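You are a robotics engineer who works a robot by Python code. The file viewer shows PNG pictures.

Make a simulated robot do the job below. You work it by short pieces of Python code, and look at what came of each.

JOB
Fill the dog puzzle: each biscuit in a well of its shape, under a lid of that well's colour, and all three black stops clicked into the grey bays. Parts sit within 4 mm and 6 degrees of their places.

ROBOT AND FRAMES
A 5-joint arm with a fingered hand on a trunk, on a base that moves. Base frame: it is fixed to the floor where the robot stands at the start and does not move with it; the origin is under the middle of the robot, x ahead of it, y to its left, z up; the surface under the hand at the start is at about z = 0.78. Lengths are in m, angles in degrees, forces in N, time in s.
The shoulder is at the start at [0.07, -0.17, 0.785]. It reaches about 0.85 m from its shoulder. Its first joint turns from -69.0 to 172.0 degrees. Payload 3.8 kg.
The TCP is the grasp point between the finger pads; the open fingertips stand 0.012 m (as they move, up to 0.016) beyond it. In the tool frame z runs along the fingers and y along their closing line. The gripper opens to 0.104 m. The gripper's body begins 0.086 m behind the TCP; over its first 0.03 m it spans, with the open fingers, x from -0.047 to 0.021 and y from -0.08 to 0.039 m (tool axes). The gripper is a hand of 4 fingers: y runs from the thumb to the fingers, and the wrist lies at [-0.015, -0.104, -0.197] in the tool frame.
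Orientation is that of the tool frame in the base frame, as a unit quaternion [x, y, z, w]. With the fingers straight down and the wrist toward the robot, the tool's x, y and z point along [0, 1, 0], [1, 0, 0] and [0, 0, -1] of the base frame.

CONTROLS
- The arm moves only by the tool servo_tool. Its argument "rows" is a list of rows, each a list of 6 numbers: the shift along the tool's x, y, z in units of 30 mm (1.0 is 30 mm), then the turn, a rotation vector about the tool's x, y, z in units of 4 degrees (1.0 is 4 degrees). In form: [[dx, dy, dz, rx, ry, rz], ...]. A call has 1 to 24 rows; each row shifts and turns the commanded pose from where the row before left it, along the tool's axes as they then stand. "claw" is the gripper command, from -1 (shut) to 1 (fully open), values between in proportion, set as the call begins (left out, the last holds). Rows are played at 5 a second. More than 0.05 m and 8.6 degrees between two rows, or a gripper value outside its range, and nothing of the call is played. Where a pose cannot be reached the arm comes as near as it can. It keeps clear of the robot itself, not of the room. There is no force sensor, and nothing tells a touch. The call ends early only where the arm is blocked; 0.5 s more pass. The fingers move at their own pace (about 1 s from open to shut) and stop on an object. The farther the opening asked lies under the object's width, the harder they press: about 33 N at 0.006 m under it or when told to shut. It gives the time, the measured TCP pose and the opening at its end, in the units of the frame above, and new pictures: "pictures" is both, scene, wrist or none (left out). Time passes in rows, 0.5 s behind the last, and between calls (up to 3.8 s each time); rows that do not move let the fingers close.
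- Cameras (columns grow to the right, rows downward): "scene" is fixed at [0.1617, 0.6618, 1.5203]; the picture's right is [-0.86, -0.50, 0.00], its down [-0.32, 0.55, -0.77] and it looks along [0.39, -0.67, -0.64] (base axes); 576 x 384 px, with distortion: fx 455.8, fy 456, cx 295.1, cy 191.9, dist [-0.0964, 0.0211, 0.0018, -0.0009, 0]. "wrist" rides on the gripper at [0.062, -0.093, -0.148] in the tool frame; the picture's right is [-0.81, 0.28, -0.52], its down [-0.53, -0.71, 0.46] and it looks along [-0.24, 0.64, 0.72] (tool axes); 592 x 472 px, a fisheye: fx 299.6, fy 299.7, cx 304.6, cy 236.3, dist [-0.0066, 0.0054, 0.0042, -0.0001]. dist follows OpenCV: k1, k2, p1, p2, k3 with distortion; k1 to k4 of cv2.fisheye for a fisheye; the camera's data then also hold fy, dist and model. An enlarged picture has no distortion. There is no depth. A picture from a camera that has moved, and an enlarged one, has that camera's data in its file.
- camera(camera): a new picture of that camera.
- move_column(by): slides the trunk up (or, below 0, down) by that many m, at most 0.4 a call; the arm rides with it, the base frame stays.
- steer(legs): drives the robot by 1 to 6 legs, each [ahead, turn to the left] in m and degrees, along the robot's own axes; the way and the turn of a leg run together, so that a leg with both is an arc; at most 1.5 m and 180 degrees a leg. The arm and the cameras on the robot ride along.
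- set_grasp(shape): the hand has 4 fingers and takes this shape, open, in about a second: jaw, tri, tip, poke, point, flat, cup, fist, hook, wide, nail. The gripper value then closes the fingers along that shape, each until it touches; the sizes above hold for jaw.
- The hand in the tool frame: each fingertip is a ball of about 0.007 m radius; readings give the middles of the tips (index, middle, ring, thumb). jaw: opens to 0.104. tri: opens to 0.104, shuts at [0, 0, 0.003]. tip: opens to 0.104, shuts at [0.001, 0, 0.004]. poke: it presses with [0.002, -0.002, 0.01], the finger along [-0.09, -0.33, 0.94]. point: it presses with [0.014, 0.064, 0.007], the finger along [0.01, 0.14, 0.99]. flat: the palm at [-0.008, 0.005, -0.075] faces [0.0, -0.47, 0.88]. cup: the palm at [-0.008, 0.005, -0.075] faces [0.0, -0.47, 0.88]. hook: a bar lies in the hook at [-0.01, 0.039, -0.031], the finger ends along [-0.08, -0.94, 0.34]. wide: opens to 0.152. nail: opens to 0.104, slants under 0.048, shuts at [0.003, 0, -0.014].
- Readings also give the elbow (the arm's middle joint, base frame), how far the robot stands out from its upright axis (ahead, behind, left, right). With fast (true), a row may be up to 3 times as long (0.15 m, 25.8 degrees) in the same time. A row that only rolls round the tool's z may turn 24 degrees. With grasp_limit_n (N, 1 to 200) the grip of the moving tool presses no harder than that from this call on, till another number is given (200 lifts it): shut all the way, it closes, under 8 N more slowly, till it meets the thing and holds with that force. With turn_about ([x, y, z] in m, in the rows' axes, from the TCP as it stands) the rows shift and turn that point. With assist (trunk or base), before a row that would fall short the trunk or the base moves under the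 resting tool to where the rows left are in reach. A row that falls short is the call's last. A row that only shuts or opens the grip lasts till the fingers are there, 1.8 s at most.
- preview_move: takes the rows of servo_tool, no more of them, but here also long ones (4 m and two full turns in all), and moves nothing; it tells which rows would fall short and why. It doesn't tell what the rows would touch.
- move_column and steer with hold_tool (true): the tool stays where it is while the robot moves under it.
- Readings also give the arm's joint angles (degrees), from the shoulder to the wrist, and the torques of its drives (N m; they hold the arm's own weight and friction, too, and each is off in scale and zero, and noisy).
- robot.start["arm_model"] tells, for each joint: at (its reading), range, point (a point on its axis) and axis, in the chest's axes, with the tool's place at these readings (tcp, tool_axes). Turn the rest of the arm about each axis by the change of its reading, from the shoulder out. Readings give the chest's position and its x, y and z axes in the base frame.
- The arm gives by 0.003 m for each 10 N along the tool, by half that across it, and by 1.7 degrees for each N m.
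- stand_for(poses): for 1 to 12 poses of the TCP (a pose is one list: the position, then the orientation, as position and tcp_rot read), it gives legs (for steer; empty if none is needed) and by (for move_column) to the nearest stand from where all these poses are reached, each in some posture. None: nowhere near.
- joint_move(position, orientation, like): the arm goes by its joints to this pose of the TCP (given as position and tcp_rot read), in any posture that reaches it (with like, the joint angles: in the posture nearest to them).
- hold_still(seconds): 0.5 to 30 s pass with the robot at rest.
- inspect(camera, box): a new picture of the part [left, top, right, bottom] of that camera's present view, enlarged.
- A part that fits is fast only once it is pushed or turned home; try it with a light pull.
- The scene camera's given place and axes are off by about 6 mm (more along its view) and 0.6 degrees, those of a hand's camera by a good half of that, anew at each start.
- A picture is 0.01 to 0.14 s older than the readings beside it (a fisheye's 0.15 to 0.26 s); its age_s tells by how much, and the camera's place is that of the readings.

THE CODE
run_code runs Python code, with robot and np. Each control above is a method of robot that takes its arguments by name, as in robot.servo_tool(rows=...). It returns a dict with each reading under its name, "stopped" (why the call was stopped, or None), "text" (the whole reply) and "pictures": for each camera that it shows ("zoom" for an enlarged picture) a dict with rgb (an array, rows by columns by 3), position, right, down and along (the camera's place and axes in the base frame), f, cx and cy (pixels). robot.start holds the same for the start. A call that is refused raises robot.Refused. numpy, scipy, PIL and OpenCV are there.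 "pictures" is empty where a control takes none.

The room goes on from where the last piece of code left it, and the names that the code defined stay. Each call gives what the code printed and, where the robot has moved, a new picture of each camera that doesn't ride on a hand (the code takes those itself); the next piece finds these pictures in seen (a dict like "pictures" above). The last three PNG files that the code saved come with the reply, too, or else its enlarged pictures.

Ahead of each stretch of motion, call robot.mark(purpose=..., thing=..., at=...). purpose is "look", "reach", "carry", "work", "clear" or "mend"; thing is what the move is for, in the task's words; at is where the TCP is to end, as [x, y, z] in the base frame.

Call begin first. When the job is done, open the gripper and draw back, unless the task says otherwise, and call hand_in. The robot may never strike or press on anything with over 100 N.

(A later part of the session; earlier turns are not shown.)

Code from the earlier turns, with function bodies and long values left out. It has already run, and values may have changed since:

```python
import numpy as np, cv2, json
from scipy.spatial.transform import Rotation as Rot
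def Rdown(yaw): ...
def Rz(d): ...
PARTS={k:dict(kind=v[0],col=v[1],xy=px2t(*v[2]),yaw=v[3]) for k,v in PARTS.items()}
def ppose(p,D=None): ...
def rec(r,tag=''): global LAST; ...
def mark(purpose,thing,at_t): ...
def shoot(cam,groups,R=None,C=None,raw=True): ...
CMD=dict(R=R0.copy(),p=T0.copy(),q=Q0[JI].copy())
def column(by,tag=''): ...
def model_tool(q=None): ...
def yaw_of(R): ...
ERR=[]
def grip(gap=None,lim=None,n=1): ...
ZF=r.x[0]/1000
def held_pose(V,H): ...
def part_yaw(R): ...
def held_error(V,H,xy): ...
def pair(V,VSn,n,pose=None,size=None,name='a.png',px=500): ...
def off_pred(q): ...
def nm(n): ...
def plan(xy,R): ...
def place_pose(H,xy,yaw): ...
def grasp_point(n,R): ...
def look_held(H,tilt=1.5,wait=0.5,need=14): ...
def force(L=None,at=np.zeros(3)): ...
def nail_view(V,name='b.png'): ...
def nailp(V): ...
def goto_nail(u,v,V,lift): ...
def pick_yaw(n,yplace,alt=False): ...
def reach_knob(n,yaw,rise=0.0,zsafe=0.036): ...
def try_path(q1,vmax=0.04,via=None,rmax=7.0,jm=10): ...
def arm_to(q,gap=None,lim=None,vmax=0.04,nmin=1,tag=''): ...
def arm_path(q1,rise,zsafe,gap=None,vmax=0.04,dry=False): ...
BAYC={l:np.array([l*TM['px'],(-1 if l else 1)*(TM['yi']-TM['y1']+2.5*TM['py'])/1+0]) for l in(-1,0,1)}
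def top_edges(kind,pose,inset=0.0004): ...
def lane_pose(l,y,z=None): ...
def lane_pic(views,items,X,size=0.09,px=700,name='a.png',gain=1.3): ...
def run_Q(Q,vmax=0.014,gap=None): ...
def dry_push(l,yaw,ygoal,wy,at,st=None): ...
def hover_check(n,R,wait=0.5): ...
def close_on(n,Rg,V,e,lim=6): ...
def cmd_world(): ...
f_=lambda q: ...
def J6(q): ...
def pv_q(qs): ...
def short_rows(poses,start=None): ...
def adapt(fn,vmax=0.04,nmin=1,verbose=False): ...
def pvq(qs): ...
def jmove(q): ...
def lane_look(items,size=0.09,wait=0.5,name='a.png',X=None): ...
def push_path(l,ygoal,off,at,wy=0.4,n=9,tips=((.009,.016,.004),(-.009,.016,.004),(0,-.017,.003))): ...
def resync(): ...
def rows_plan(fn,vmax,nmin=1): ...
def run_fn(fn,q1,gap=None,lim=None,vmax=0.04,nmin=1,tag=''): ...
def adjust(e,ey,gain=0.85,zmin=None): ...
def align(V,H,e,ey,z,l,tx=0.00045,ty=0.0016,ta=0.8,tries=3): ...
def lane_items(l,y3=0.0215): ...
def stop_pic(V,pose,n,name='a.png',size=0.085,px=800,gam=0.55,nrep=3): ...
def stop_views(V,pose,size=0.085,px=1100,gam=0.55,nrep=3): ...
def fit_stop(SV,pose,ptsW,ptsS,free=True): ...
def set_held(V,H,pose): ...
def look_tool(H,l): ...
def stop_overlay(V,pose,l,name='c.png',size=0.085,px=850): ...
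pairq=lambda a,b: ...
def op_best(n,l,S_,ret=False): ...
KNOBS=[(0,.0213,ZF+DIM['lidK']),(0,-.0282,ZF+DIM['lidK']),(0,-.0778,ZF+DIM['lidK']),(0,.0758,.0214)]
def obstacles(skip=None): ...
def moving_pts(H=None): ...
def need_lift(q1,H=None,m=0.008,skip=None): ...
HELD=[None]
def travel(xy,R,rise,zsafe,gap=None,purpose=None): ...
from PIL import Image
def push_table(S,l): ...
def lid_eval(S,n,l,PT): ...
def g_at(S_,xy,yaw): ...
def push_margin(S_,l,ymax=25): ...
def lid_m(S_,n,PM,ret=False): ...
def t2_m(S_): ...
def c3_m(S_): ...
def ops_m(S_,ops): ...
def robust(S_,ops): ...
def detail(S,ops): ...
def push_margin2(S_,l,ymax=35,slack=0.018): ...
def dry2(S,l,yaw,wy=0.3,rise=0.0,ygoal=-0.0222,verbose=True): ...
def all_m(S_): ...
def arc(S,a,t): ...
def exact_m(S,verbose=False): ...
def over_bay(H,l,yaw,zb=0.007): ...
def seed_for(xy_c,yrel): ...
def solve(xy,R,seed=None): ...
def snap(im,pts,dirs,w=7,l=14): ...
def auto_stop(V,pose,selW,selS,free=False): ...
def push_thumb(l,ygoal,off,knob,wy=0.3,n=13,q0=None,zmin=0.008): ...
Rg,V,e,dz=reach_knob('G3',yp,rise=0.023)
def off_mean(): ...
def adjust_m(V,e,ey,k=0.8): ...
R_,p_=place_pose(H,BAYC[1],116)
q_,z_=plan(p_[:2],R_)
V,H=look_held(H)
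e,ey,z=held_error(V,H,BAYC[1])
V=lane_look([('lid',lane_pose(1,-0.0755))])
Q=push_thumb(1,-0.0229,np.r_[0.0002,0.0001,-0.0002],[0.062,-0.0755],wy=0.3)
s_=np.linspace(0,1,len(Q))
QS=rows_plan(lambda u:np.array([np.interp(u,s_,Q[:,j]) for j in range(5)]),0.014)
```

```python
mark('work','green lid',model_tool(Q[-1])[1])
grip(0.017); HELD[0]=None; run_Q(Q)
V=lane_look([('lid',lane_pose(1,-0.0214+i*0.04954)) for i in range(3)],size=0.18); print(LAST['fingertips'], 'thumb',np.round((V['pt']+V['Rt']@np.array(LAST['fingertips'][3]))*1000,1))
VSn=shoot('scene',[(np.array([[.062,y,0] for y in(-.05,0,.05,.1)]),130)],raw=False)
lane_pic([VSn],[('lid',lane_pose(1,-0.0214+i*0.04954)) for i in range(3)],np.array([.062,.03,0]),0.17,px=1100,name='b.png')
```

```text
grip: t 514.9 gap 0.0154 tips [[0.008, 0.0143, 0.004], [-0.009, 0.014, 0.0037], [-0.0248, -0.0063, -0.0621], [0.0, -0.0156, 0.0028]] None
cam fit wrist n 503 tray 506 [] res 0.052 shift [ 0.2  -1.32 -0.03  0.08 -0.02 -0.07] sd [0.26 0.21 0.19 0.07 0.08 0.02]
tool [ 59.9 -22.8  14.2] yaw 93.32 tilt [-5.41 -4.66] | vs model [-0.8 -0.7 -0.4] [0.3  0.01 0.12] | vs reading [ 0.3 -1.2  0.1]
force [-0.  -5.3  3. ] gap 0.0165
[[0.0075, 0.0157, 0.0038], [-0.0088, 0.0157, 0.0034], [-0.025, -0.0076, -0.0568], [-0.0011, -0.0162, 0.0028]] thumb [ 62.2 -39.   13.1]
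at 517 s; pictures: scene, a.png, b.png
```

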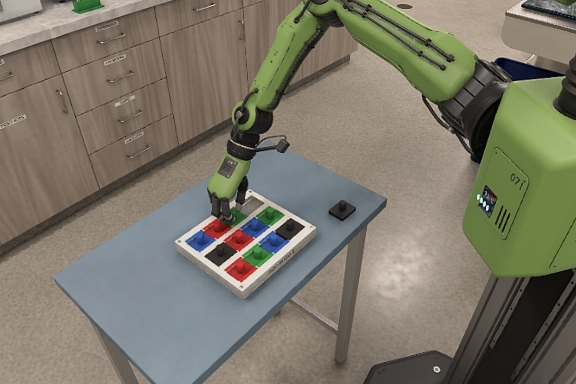

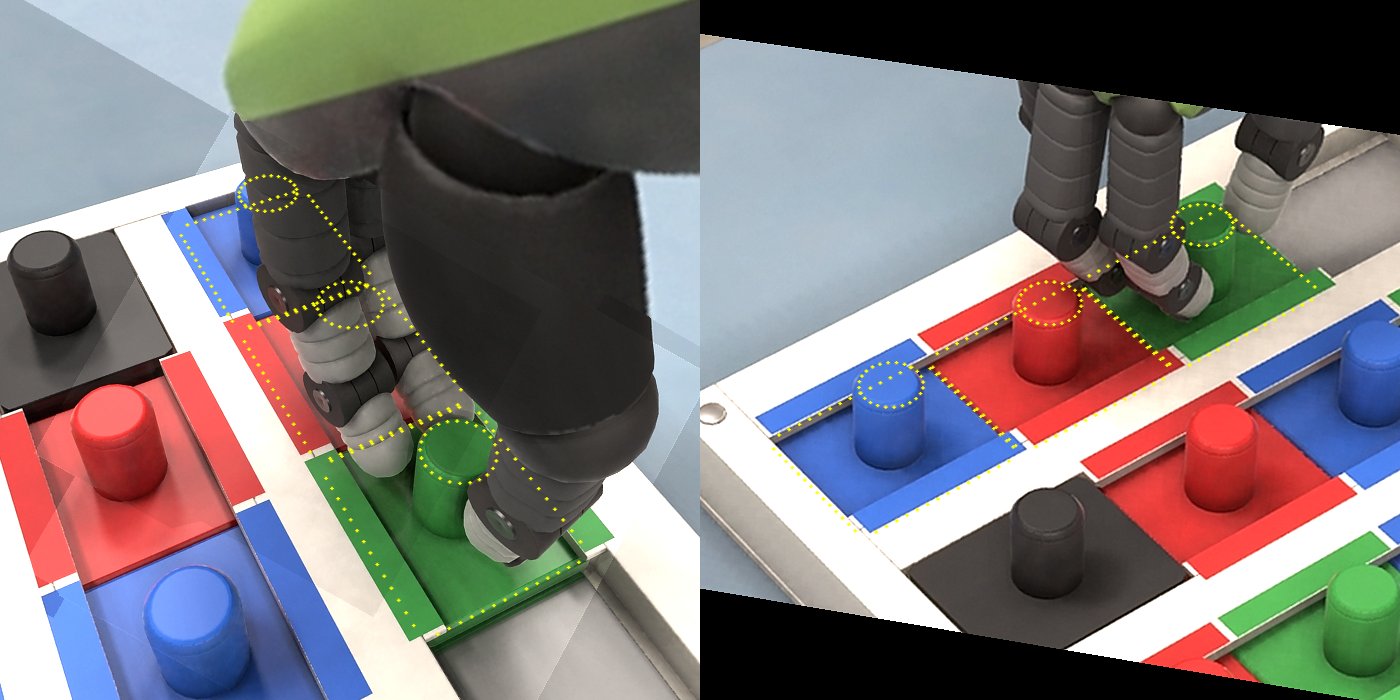

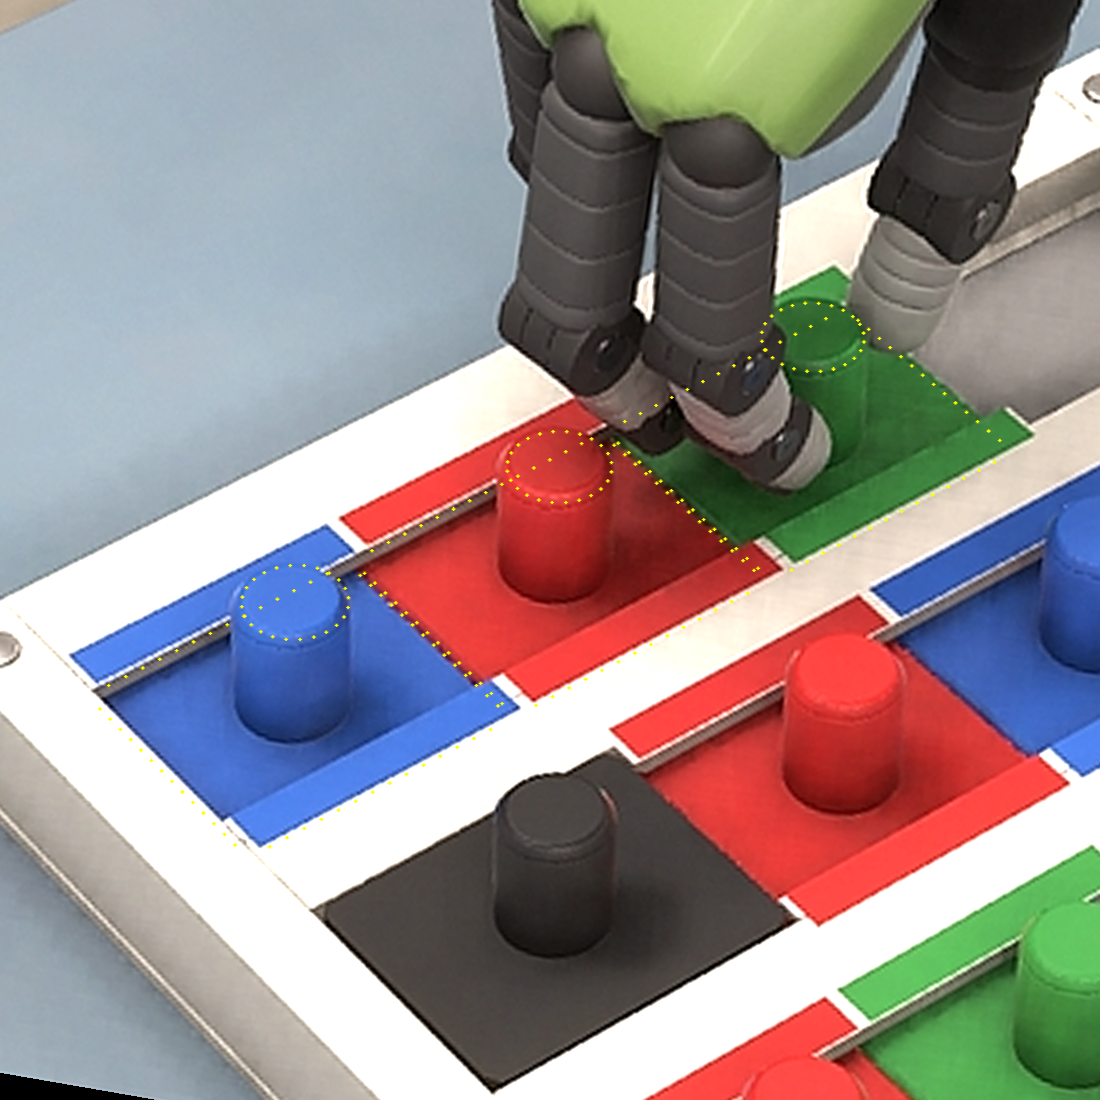

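```python
PARTS['G3']['lane']=1; KNOBS[-2]=(0.062,0.0785,0.0165); KNOBS[-1]=(0.062,0.029,0.0165); KNOBS.append((0.062,-0.021,0.0165))
yp=pick_yaw('K3',62); q_,z_=plan(grasp_point('K3',Rdown(yp)),Rdown(yp)); print(yp,np.round(q_),z_,need_lift(q_),LAST['trunk travel left (down, up)'])
assert 0.036-z_<LAST['trunk travel left (down, up)'][1]-0.01
mark('clear','green lid',model_tool()[1]+[0,0,.025])
Rg,V,e,dz=reach_knob('K3',yp,rise=0.023)
pair(V,shoot('scene',[(V['pt'],96)],raw=False),'K3',ppose(PARTS['K3']))
```

```text
59.87524365768877 [-56.  53. 105. -10.  48.] -0.1849648722332068 0.1982661562521904 [-0.631, 0.309]
grip: t 518.2 gap 0.0242 tips [[0.0087, 0.0187, 0.0037], [-0.0082, 0.0192, 0.0045], [-0.0249, -0.0075, -0.0541], [0.0006, -0.0203, 0.0031]] None
cam fit wrist n 329 tray 411 [] res 0.058 shift [ 0.09  0.17 -0.07  0.12  0.11  0.1 ] sd [0.34 0.36 0.46 0.05 0.05 0.05]
tool [-102.3 -223.7   34.5] yaw 60.18 tilt [0.25 0.21] | vs model [ 0.2 -0.4 -1.6] [0.25 0.21 0.31] | vs reading [-0.3  0.7 -0.2]
   K3 wrist [29] moved [ 0.01 -0.24  0.  ] res 0.07
to go [-0.2  0.2] in tool axes [0.3 0.1]
cam fit wrist n 293 tray 393 [] res 0.090 shift [ 1.22  0.88 -0.44  0.09 -0.03  0.07] sd [0.32 0.37 0.43 0.04 0.04 0.05]
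tool [-101.7 -222.4   -0.7] yaw 60.15 tilt [0.22 0.06] | vs model [ 0.9  0.9 -1.9] [0.22 0.06 0.28] | vs reading [ 1.2  1.2 -0.3]
   K3 wrist [23] moved [ 0.26  0.95 -0.  ] res 0.06
to go [-0.6  0.2] in tool axes [ 0.6 -0.1]
dz 0.2 [[0.0087, 0.0187, 0.0037], [-0.0089, 0.0201, 0.0041], [-0.0249, -0.0075, -0.0541], [0.0006, -0.0203, 0.0031]]
at 526 s; pictures: scene, a.png
```

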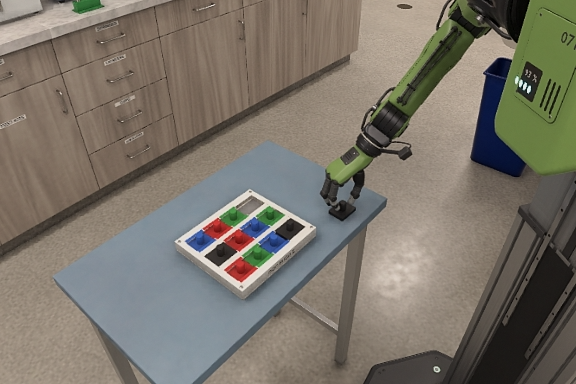

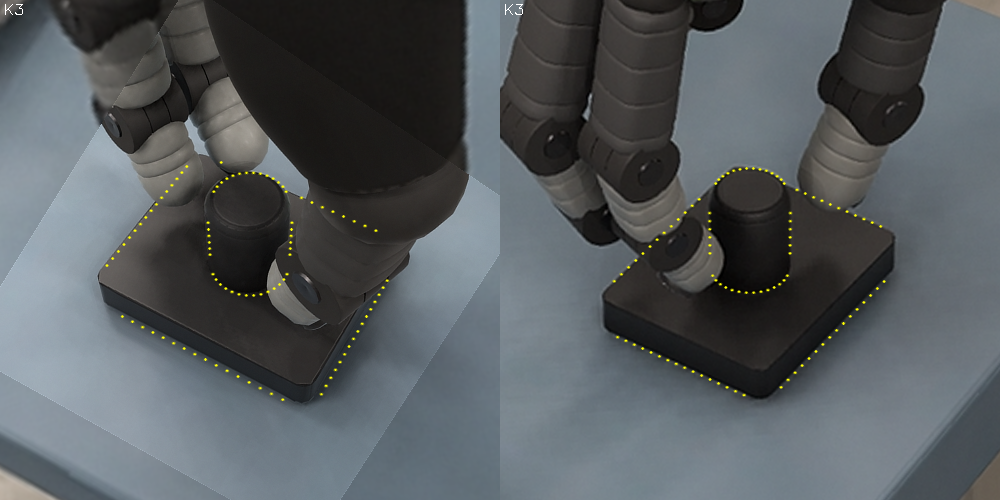

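```python
V,H=close_on('K3',Rg,V,e,lim=8); HELD[0]=H
R_,p_=place_pose(H,BAYC[1],62); q_,z_=plan(p_[:2],R_); print('place yaw',yaw_of(R_),'q',np.round(q_),'z',z_,'p',p_,'need',need_lift(q_,H),np.round(np.degrees(np.arccos(abs(H['R'][2,2]))),1))
```

```text
grip: t 527.4 gap 0.0108 tips [[0.0084, 0.0102, 0.0045], [-0.0084, 0.0118, 0.0043], [-0.0248, -0.0066, -0.0561], [-0.0001, -0.015, 0.0035]] None
cam fit wrist n 294 tray 392 [] res 0.092 shift [ 1.01  0.95 -0.42  0.1  -0.04  0.07] sd [0.32 0.38 0.44 0.04 0.05 0.06]
tool [-101.7 -222.2   -0.7] yaw 60.14 tilt [0.24 0.05] | vs model [ 0.9  1.1 -1.8] [0.23 0.05 0.27] | vs reading [ 1.1  1.3 -0.3]
gap 0.01 [[0.0084, 0.0102, 0.0045], [-0.008, 0.0112, 0.0039], [-0.0003, -0.0141, 0.0028]]
held K3 n [25, 43] good 54 res 0.055 t [-0.85  0.08 26.33] change [-1.46 -0.51 -0.47 -0.34  0.42 -2.75] sd [0.15 0.15 0.21 0.59 0.74 0.45]
place yaw 59.523816575097605 q [-52. 104. 106. -12.  99.] z 0.15441119707136644 p [ 0.0613 -0.0753  0.0263] need 2.825474644739534e-05 0.3
at 528 s; pictures: scene, a.png
```

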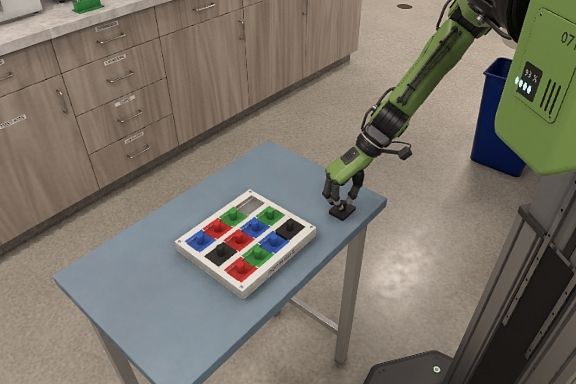

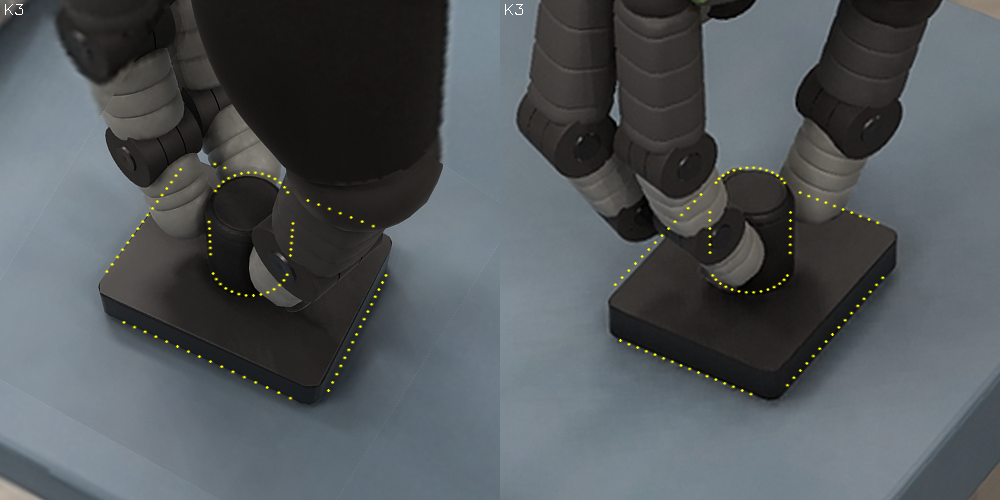

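```python
pose=held_pose(V,H); SV=stop_views(V,pose,size=0.095)
Image.fromarray(SV[0][0].astype(np.uint8)).save('w.png'); Image.fromarray(SV[1][0].astype(np.uint8)).save('s.png')
```

```text
at 528 s; pictures: w.png, s.png
```

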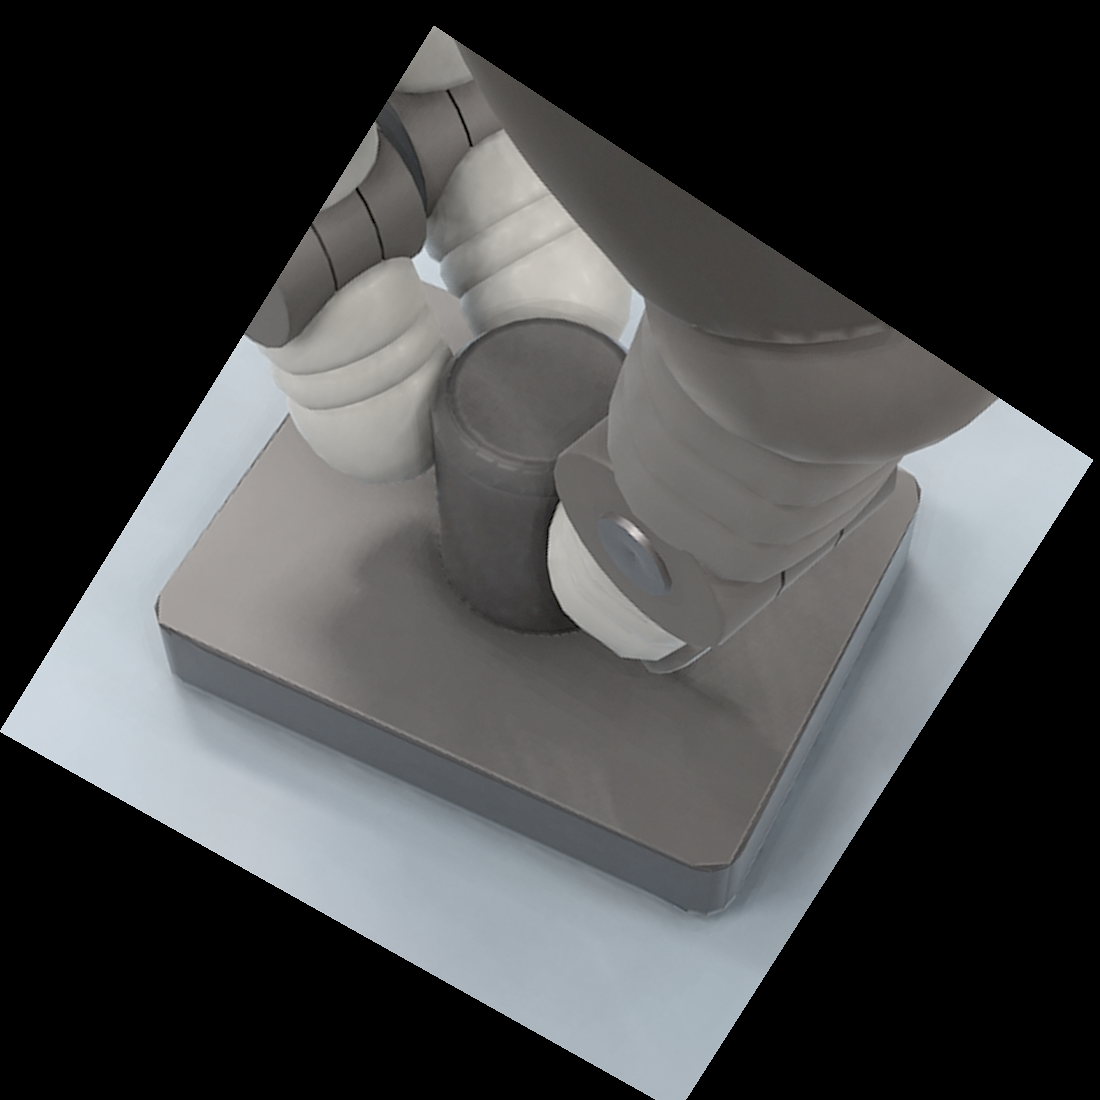

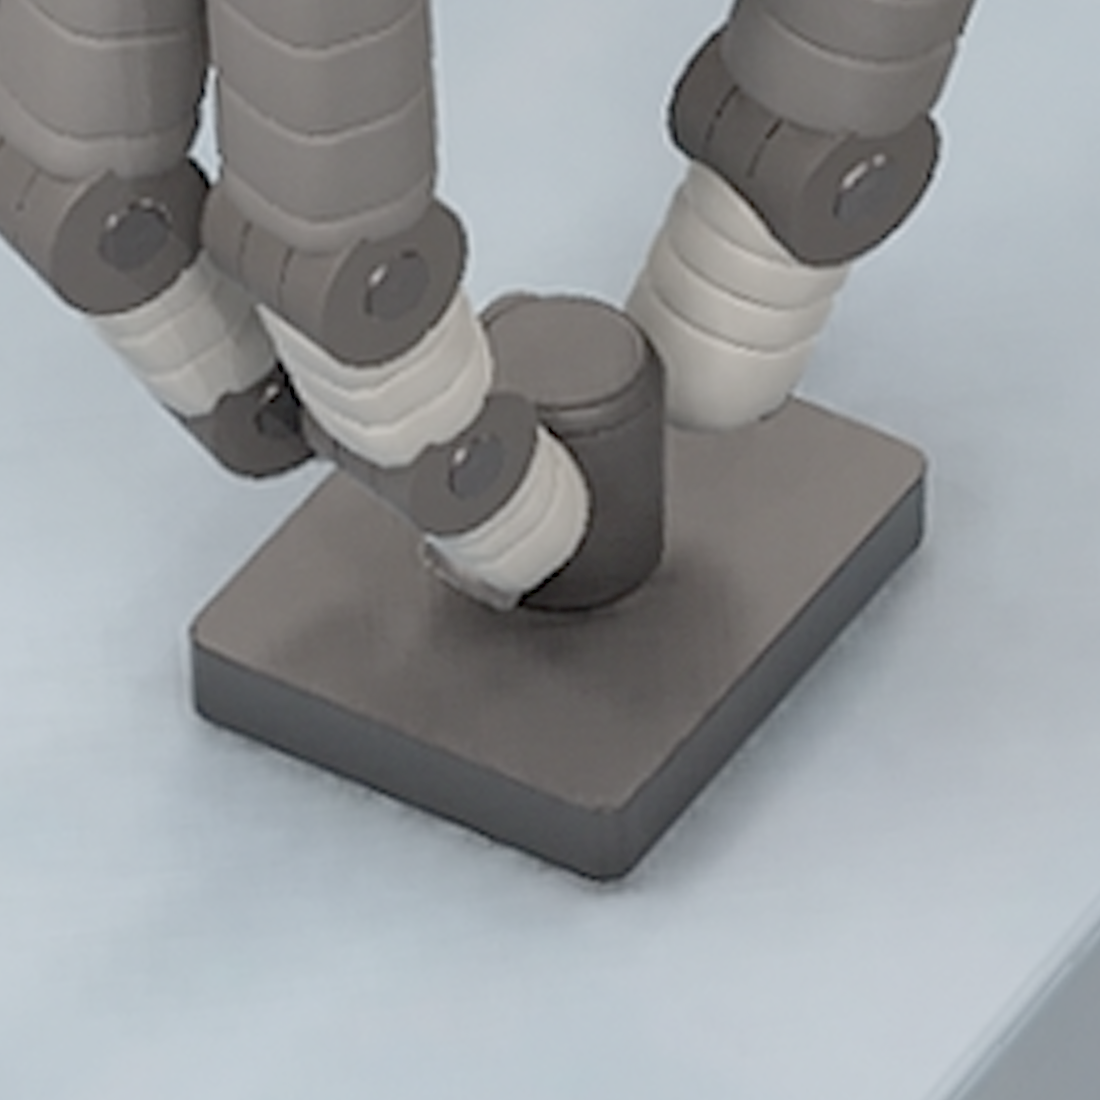

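```python
pW=[(170,580),(225,503),(280,427),(190,640),(430,747),(670,856),(748,835),(830,677),(908,528),(445,290)]
pS=[(215,598),(270,533),(325,470),(225,657),(400,732),(570,803),(645,785),(780,635),(910,490),(810,403),(900,440)]
ps,x=fit_stop(SV,pose,pW,pS,free=False); print(np.round(ps[1]*1000,1),part_yaw(ps[0]))
H=set_held(V,H,ps); HELD[0]=H; print('t',np.round(H['t']*1000,2),'tilt',np.round(np.degrees(np.arccos(abs(H['R'][2,2]))),1))
R_,p_=place_pose(H,BAYC[1],60); q_,z_=plan(p_[:2],R_); print('place yaw',yaw_of(R_),'q',np.round(q_),'z',z_)
assert abs(x[5])<5 and np.abs(x[:3]).max()<2 and 48<yaw_of(R_)<70
mark('carry',nm('K3'),p_+[0,0,ZF]); z=travel(p_[:2],R_,0.03,p_[2]+0.005); column(p_[2]+0.005-z)
V,e,ey,z=look_tool(H,1); stop_overlay(V,held_pose(V,H),1,size=0.095); print(LAST['fingertips'])
```

```text
change [-0.59  0.02 -0.03 -1.59 -0.15 -0.53 54.57 43.99] sd [0.14 0.1  0.18 0.37 0.38 0.26 0.05 0.05] res 1.9
[-101.5 -222.4  -27. ] -89.91424041231618
t [-0.32 -0.2  26.37] tilt 1.3
place yaw 60.05953050111998 q [-52. 104. 106. -12.  99.] z 0.1546104273409315
cam fit wrist n 540 tray 551 [] res 0.045 shift [-1.08 -0.8   0.49  0.09  0.07 -0.09] sd [0.19 0.19 0.2  0.07 0.05 0.02]
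tool [ 61.8 -75.5  31.3] yaw 59.99 tilt [0.23 0.16] | vs model [-0.2  0.1 -0.2] [ 0.22  0.17 -0.06] | vs reading [-1.2 -0.7  0.4]
part [ 61.89 -75.76   4.97] to go [0.17 0.06] yaw 0.06 tilt [0.2 1.1]
[[0.0091, 0.0103, 0.0042], [-0.0083, 0.011, 0.0043], [-0.0261, -0.0043, -0.066], [0.0012, -0.0142, 0.0033]]
at 534 s; pictures: scene, c.png
```

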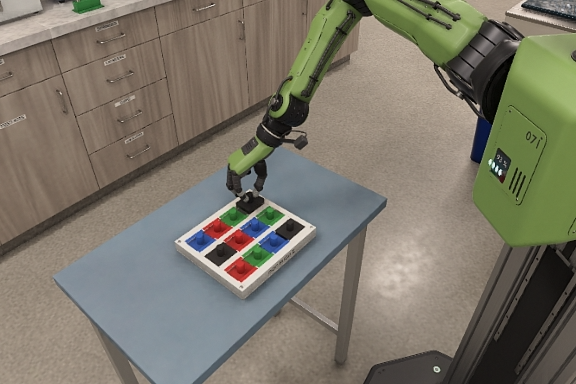

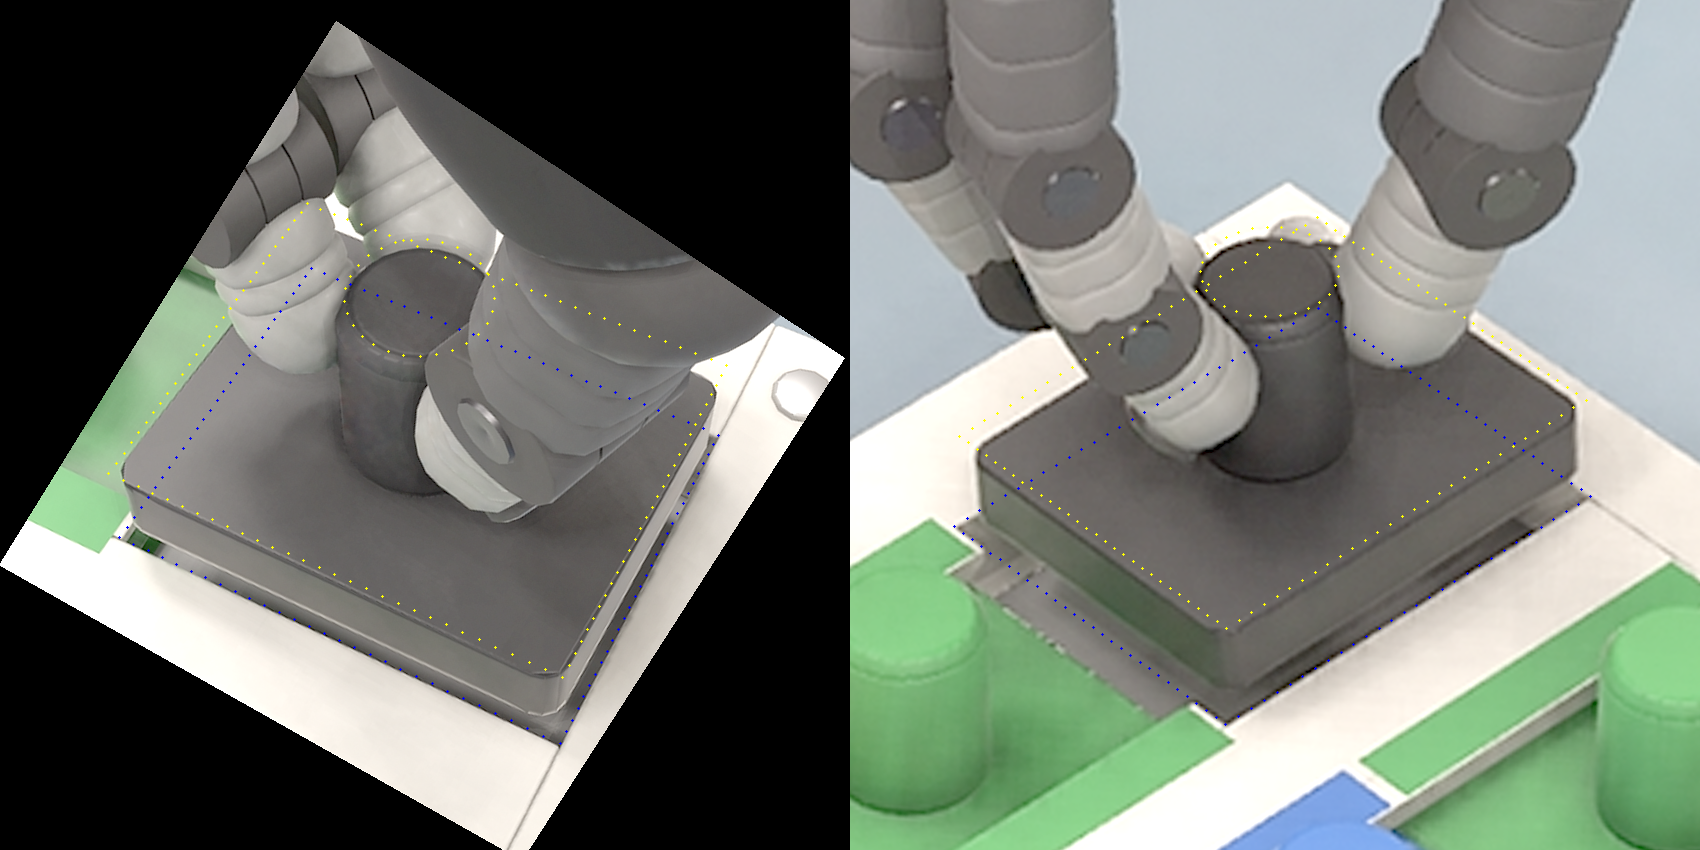

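```python
pose=held_pose(V,H); SV=stop_views(V,pose,0.095,850,nrep=2)
pW=[(135,450),(180,392),(225,333),(150,495),(340,582),(515,665),(575,650),(645,525),(708,415),(345,235)]
pS=[(150,436),(220,391),(150,477),(250,550),(350,620),(400,620),(550,525),(705,428),(635,340),(705,386)]
p1,x=fit_stop(SV,pose,pW,pS,free=False)
selW=[('+Y',s) for s in(-.75,-.45,-.1)]+[('-X',s) for s in(-.8,-.4,0,.4,.8)]+[('-Y',s) for s in(-.75,-.3,.2,.65)]
selS=[('+Y',s) for s in(-.7,0,.7)]+[('-X',s) for s in(-.8,-.3,.3,.8)]+[('-Y',s) for s in(-.75,-.45)]+[('+X',s) for s in(.8,.55)]
for _ in range(2): p1=auto_stop(V,p1,selW,selS)
e,ey,z=held_error(V,set_held(V,H,p1),BAYC[1]); stop_overlay(V,p1,1); print(off_mean(),V['off'])
```

```text
change [-0.7  -0.39 -1.63 -1.24  2.36 -1.14 54.61 43.99] sd [0.2  0.13 0.24 0.46 0.46 0.33 0.05 0.05] res 2.3
[1.  0.  0.5 5.5 5.  4.5 4.3 1.7 1.5 0.8 1.  1.3]
[5.5 2.7 0.7 5.5 4.  2.8 0.5 9.  9.  3.3 3.8]
change [-0.04  0.22 -0.44  0.35 -0.23 -0.11 54.62 44.  ] sd [0.16 0.09 0.17 0.34 0.42 0.24 0.05 0.05] res 0.7
[1.5 0.5 0.  0.  0.2 0.5 1.  1.  0.5 0.  0.3 0.7]
[1.2 3.  3.5 2.5 2.5 3.  4.  2.  1.5 0.3 0.5]
change [ 0.02 -0.02  0.06  0.05 -0.09  0.01 54.61 44.  ] sd [0.16 0.09 0.17 0.34 0.42 0.24 0.05 0.05] res 0.9
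part [ 61.17 -75.95   2.97] to go [0.89 0.25] yaw 1.25 tilt [2.2 1.9]
[-0.0002  0.0002 -0.0002] [-0.0002  0.0001 -0.0002]
at 534 s; pictures: c.png
```

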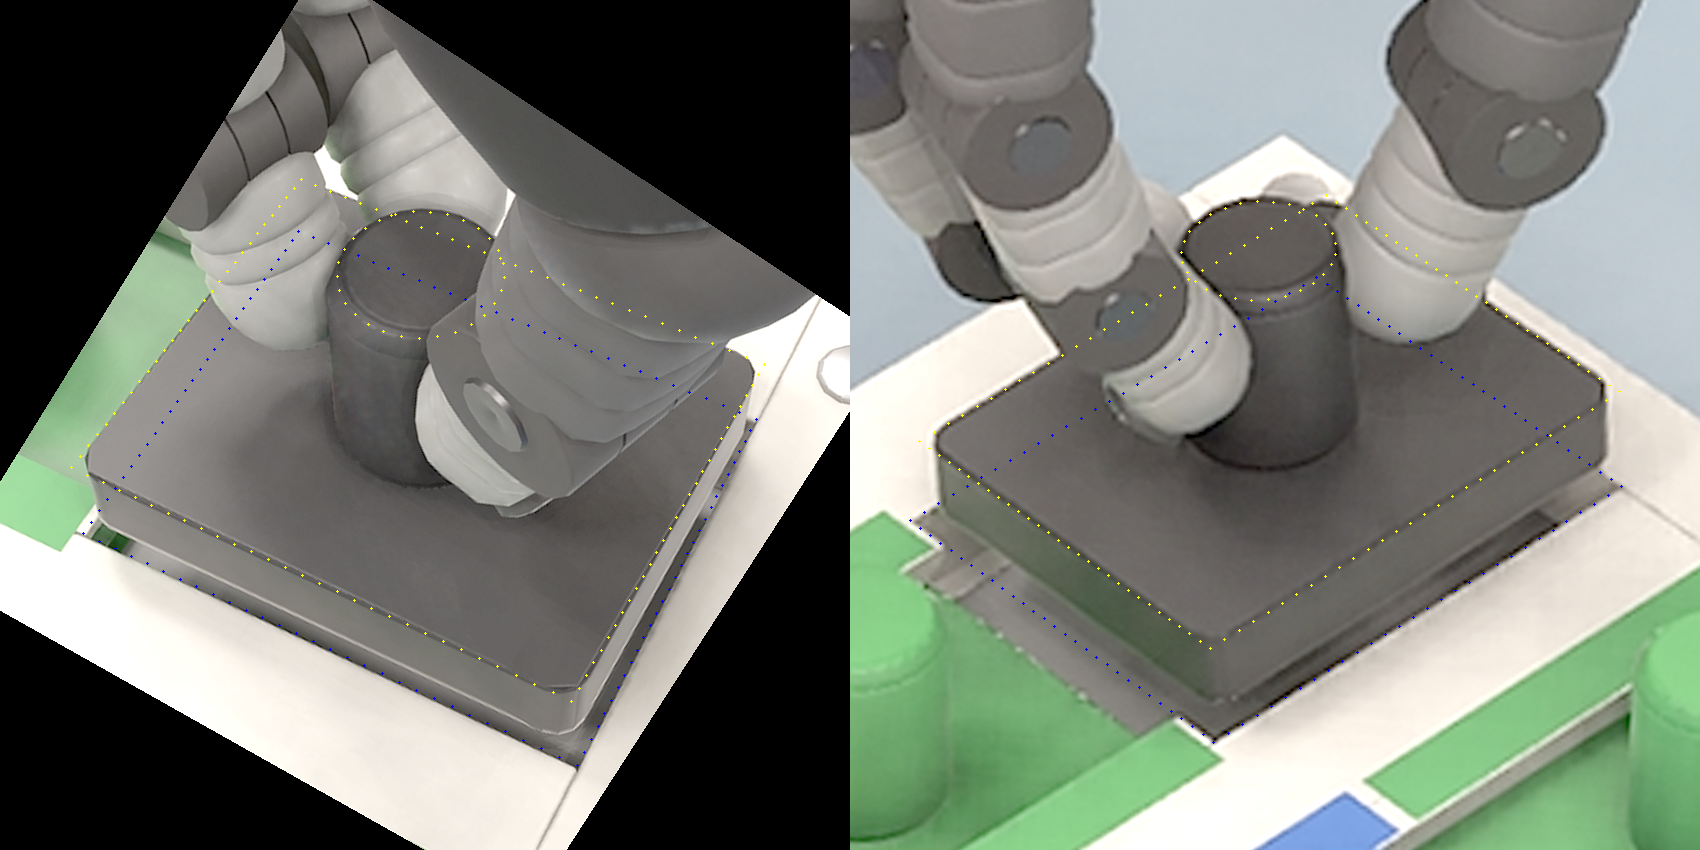

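```python
H=set_held(V,H,p1); HELD[0]=H
def level_plan(V,H,l,lev=1.0,k=0.6):
    Rp,tp=held_pose(V,H); Rgoal=Rz(90) if Rp[1,0]>0 else Rz(-90); w=Rot.from_matrix(Rgoal@Rp.T).as_rotvec(); w[:2]*=lev; dR=Rot.from_rotvec(w).as_matrix()
    Rm,pm=model_tool(); o=tp-V['pt']; d=np.r_[BAYC[l],0]-(V['pt']+dR@o); d[:2]+=k*(V['off']-off_mean())[:2]
    q,z=solve(pm[:2]+d[:2],dR@Rm,seed=CMD['q']); zb=V['pt'][2]+z-pm[2]+(dR@o)[2]
    print('lev %.1f'%lev,'dxy',np.round(d[:2]*1000,2),'rot',np.round(np.degrees(w),2),'dq',np.round(q-CMD['q'],1),'bottom then %.1f'%(zb*1000)); return q,zb
for lev in (0,.5,1): level_plan(V,H,1,lev)
```

```text
lev 0.0 dxy [0.86 0.21] rot [ 0.   -0.    1.28] dq [ 0.1  0.  -0.6  1.4 -1. ] bottom then 3.5
lev 0.5 dxy [ 0.31 -0.27] rot [ 0.96 -1.11  1.28] dq [ 1.3 -2.3  0.2  0.3 -3.5] bottom then 4.0
lev 1.0 dxy [-0.23 -0.76] rot [ 1.93 -2.23  1.28] dq [ 2.5 -4.6  0.9 -0.7 -6. ] bottom then 4.2
at 534 s; pictures: none, as the robot has not moved
```

```python
q_,zb=level_plan(V,H,1,1.0); arm_to(q_,vmax=0.012); V,e,ey,z=look_tool(H,1)
p1=held_pose(V,H)
for _ in range(2): p1=auto_stop(V,p1,selW,selS)
e,ey,z=held_error(V,set_held(V,H,p1),BAYC[1]); stop_overlay(V,p1,1); print(force(),LAST['fingertips'])
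```

```text
lev 1.0 dxy [-0.23 -0.76] rot [ 1.93 -2.23  1.28] dq [ 2.5 -4.6  0.9 -0.7 -6. ] bottom then 4.2
cam fit wrist n 538 tray 549 [] res 0.059 shift [-0.42  0.88 -0.48  0.19 -0.09 -0.13] sd [0.21 0.19 0.22 0.07 0.06 0.03]
tool [ 61.2 -75.8  31.8] yaw 61.31 tilt [ 2.25 -2.31] | vs model [-0.5  0.6 -1. ] [ 0.3  -0.09 -0.05] | vs reading [-0.1  1.1 -0.1]
part [ 61.85 -75.22   3.42] to go [ 0.22 -0.47] yaw 0.00 tilt [-0.3 -0.1]
[7.  4.5 1.7 9.  6.  1.5 2.3 2.2 9.  4.8 0.3 4. ]
[9.  7.  3.7 9.  8.8 5.  2.5 7.  5.5 3.8 1.8]
change [ 0.08 -0.2   0.26  0.17  0.03  1.51 54.6  44.  ] sd [0.16 0.1  0.17 0.33 0.44 0.25 0.05 0.05] res 1.2
[1.7 1.  0.5 0.5 0.  1.  1.5 1.5 0.7 0.5 1.  1.7]
[0.3 0.5 1.2 3.5 3.  2.7 3.3 2.  2.5 2.  1.7]
change [ 0.05  0.04 -0.09  0.09  0.06  0.17 54.61 44.  ] sd [0.16 0.1  0.17 0.34 0.44 0.25 0.05 0.05] res 0.9
part [ 61.98 -75.39   3.58] to go [ 0.08 -0.31] yaw -1.68 tilt [-0.2 -0.3]
[ 0.0469  0.1152 -0.55  ] [[0.0091, 0.0103, 0.0042], [-0.0083, 0.011, 0.0043], [-0.0261, -0.0043, -0.066], [0.0002, -0.0152, 0.0033]]
at 535 s; pictures: scene, c.png
```

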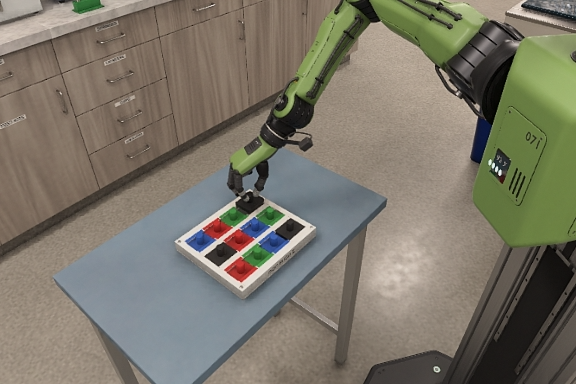

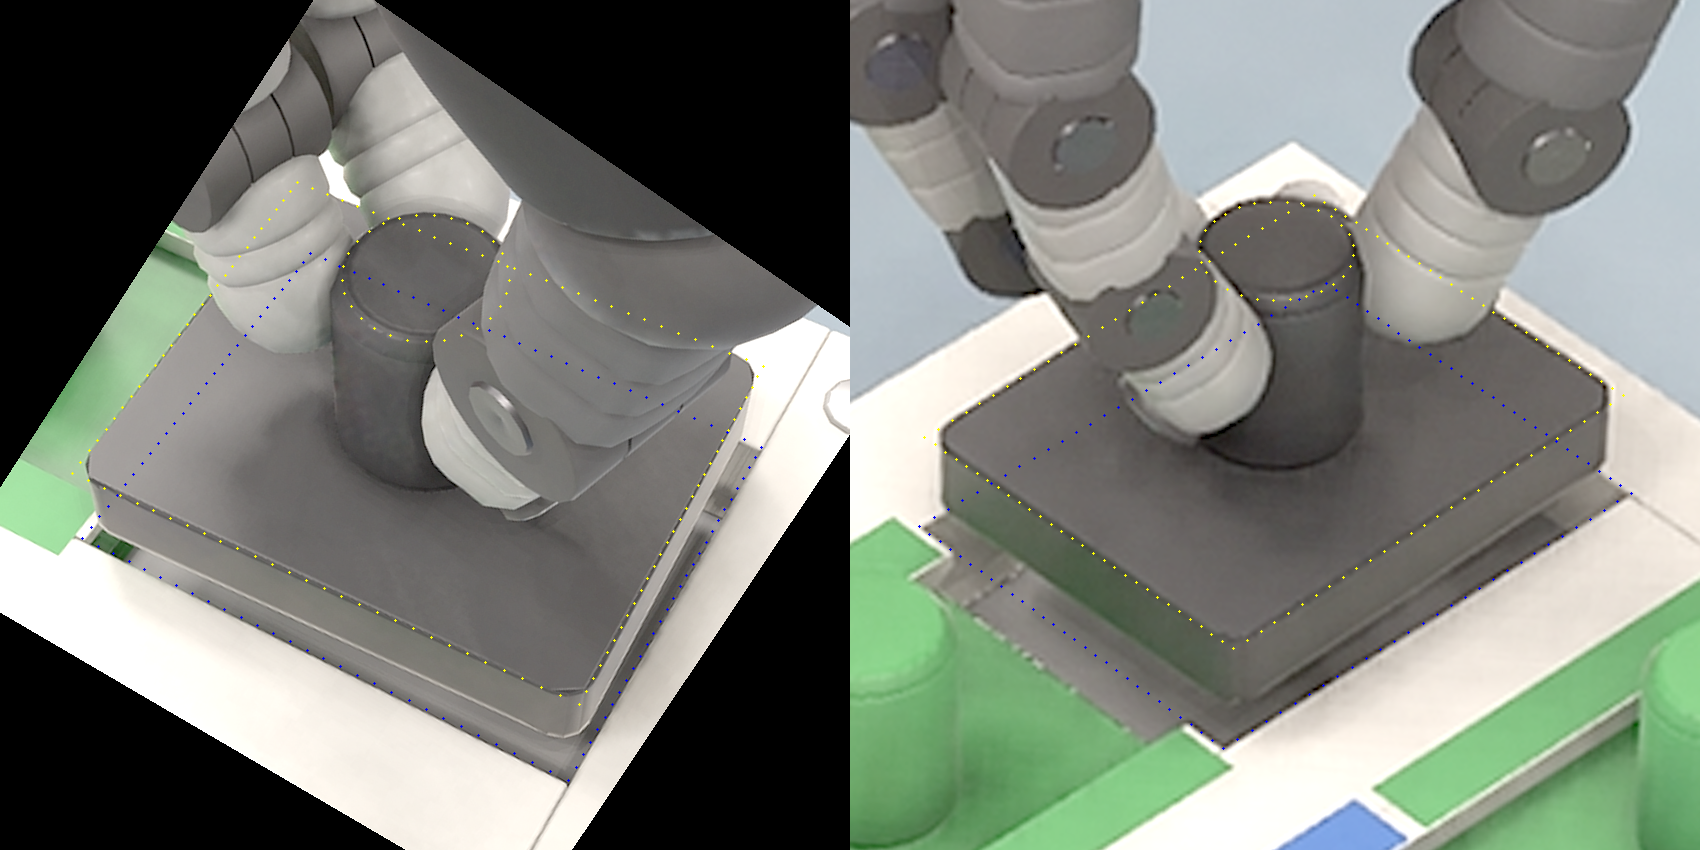

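```python
H=set_held(V,H,p1); HELD[0]=H
q_,zb=level_plan(V,H,1,0.0); arm_to(q_,vmax=0.012); column(0.0009-zb); V,e,ey,z=look_tool(H,1)
p1=held_pose(V,H)
for _ in range(2): p1=auto_stop(V,p1,selW,selS)
e,ey,z=held_error(V,set_held(V,H,p1),BAYC[1]); stop_overlay(V,p1,1); print(force(),LAST['fingertips'])
```

```text
lev 0.0 dxy [-0.08 -0.13] rot [-0.    0.   -1.68] dq [-0.1  0.1  0.7 -1.8  1.3] bottom then 3.6
cam fit wrist n 530 tray 551 [] res 0.044 shift [-1.76 -0.81 -1.65  0.23 -0.01 -0.15] sd [0.16 0.17 0.18 0.06 0.04 0.02]
tool [ 61.6 -75.8  29.8] yaw 59.80 tilt [ 2.13 -2.34] | vs model [-0.2  0.7 -0.3] [ 0.23 -0.07  0.12] | vs reading [-1.6 -0.5 -1.4]
part [ 62.31 -75.46   1.58] to go [-0.25 -0.24] yaw -0.16 tilt [-0.2 -0.3]
[2.  0.7 0.5 0.2 0.5 1.  1.5 2.  0.5 0.7 0.7 1.3]
[3.3 2.2 1.3 2.2 2.8 3.2 4.  5.  5.  1.5 0.7]
change [ 0.18  0.11 -0.29  0.17 -0.01  0.06 54.62 44.  ] sd [0.17 0.1  0.17 0.34 0.43 0.25 0.05 0.05] res 1.1
[1.2 0.5 0.  0.3 0.7 1.5 1.8 1.2 0.5 0.5 0.5 0.8]
[0.8 0.5 1.5 3.2 3.3 3.8 4.5 1.3 1.2 1.  0.2]
change [-0.01  0.   -0.01  0.04  0.01  0.02 54.62 44.  ] sd [0.17 0.1  0.17 0.34 0.43 0.25 0.05 0.05] res 1.1
part [ 62.49 -75.34   1.29] to go [-0.42 -0.35] yaw -0.25 tilt [-0.1 -0.5]
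[ 1.3416  3.1002 -4.9338] [[0.0091, 0.0103, 0.0042], [-0.0083, 0.011, 0.0043], [-0.0261, -0.0043, -0.066], [0.0002, -0.0152, 0.0033]]
at 537 s; pictures: scene, c.png
```

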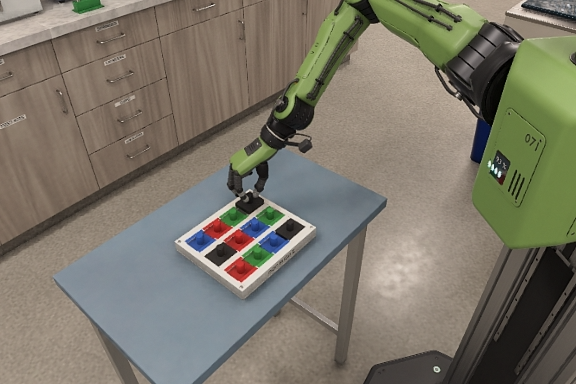

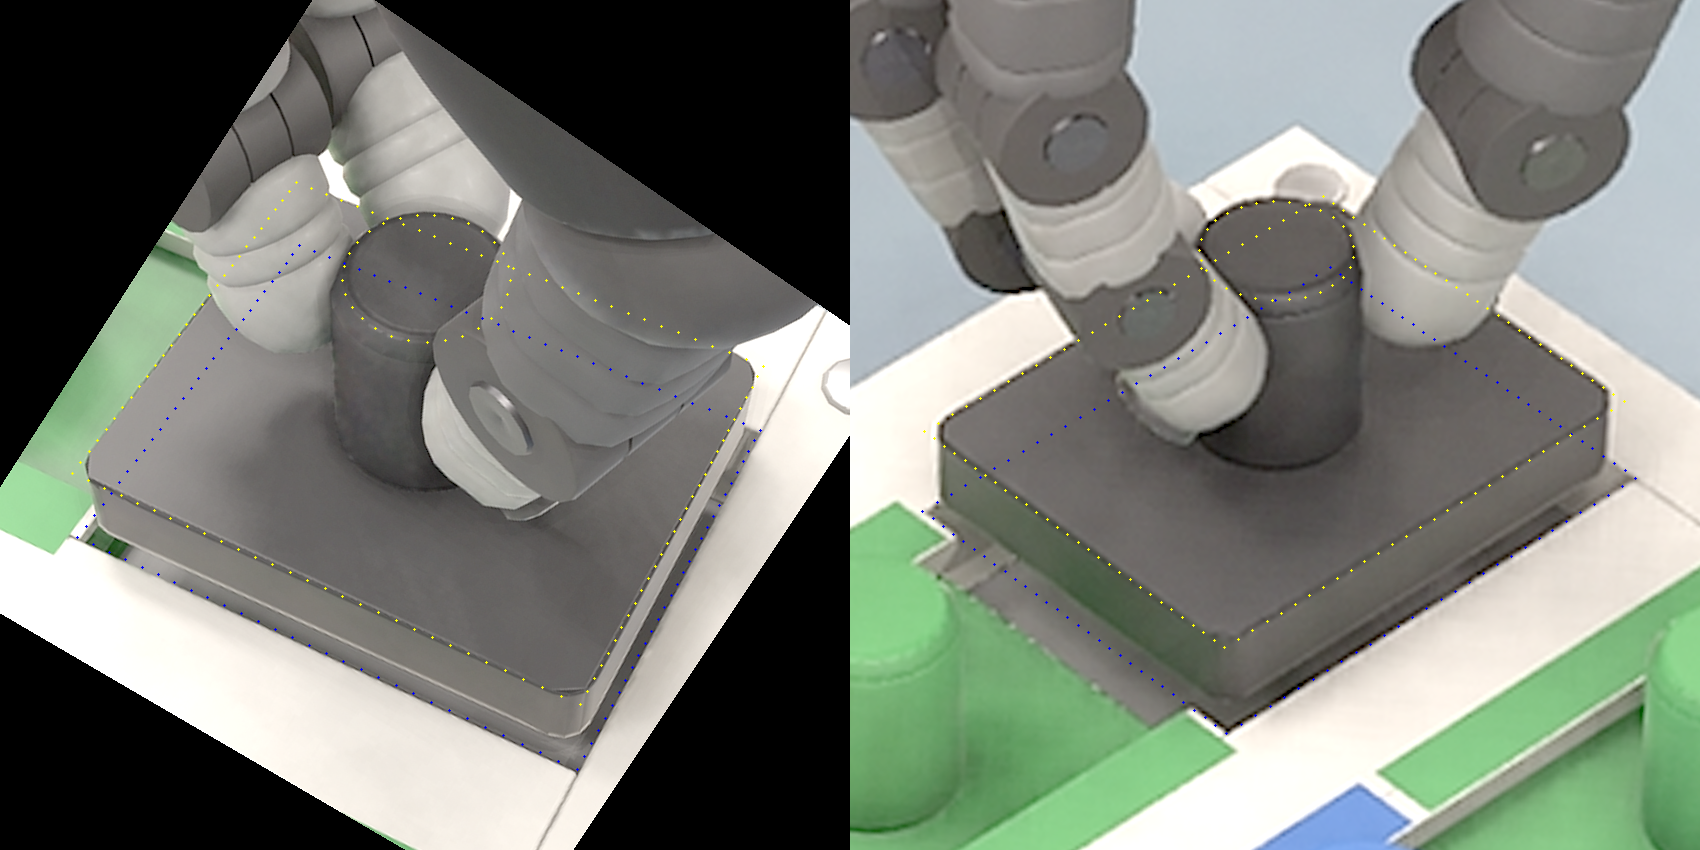

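```python
H=set_held(V,H,p1); HELD[0]=H
column(-0.0048-z); V,e,ey,z=look_tool(H,1)
p1=held_pose(V,H)
for _ in range(2): p1=auto_stop(V,p1,selW,selS)
e,ey,z=held_error(V,set_held(V,H,p1),BAYC[1]); stop_overlay(V,p1,1); print(force(),LAST['fingertips'])
```

```text
cam fit wrist n 501 tray 548 [] res 0.040 shift [-1.1  -0.19 -0.22  0.08 -0.1  -0.16] sd [0.16 0.15 0.17 0.05 0.04 0.02]
tool [ 61.2 -76.   23.3] yaw 59.80 tilt [ 2.11 -2.34] | vs model [-0.5  0.5 -0.7] [ 0.21 -0.07  0.12] | vs reading [-0.7 -0.3  0. ]
part [ 62.12 -75.5   -5.15] to go [-0.05 -0.19] yaw -0.25 tilt [-0.1 -0.5]
[0.  1.3 1.  0.5 0.5 0.7 1.3 5.  0.8 0.8 0.2 0.2]
[1.5 2.3 5.  1.5 3.8 6.3 8.2 3.7 3.2 6.  6. ]
change [ 0.31  0.05  0.07  0.28 -0.51 -0.33 54.62 44.  ] sd [0.16 0.1  0.17 0.35 0.44 0.25 0.05 0.05] res 1.2
[1.2 0.  0.  0.2 0.5 1.5 2.  0.8 0.2 0.5 0.5 0.5]
[1.  0.8 1.5 2.5 3.3 4.  5.  1.  1.3 0.8 0. ]
change [-0.02  0.    0.01  0.02 -0.    0.02 54.62 44.  ] sd [0.17 0.1  0.17 0.34 0.44 0.25 0.05 0.05] res 1.3
part [ 62.41 -75.45  -5.07] to go [-0.35 -0.24] yaw 0.06 tilt [-0.7 -0.8]
[-0.7686 -0.9678  0.9712] [[0.0091, 0.0103, 0.0042], [-0.0095, 0.0103, 0.0034], [-0.0261, -0.0043, -0.066], [0.0002, -0.0152, 0.0033]]
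at 538 s; pictures: scene, c.png
```

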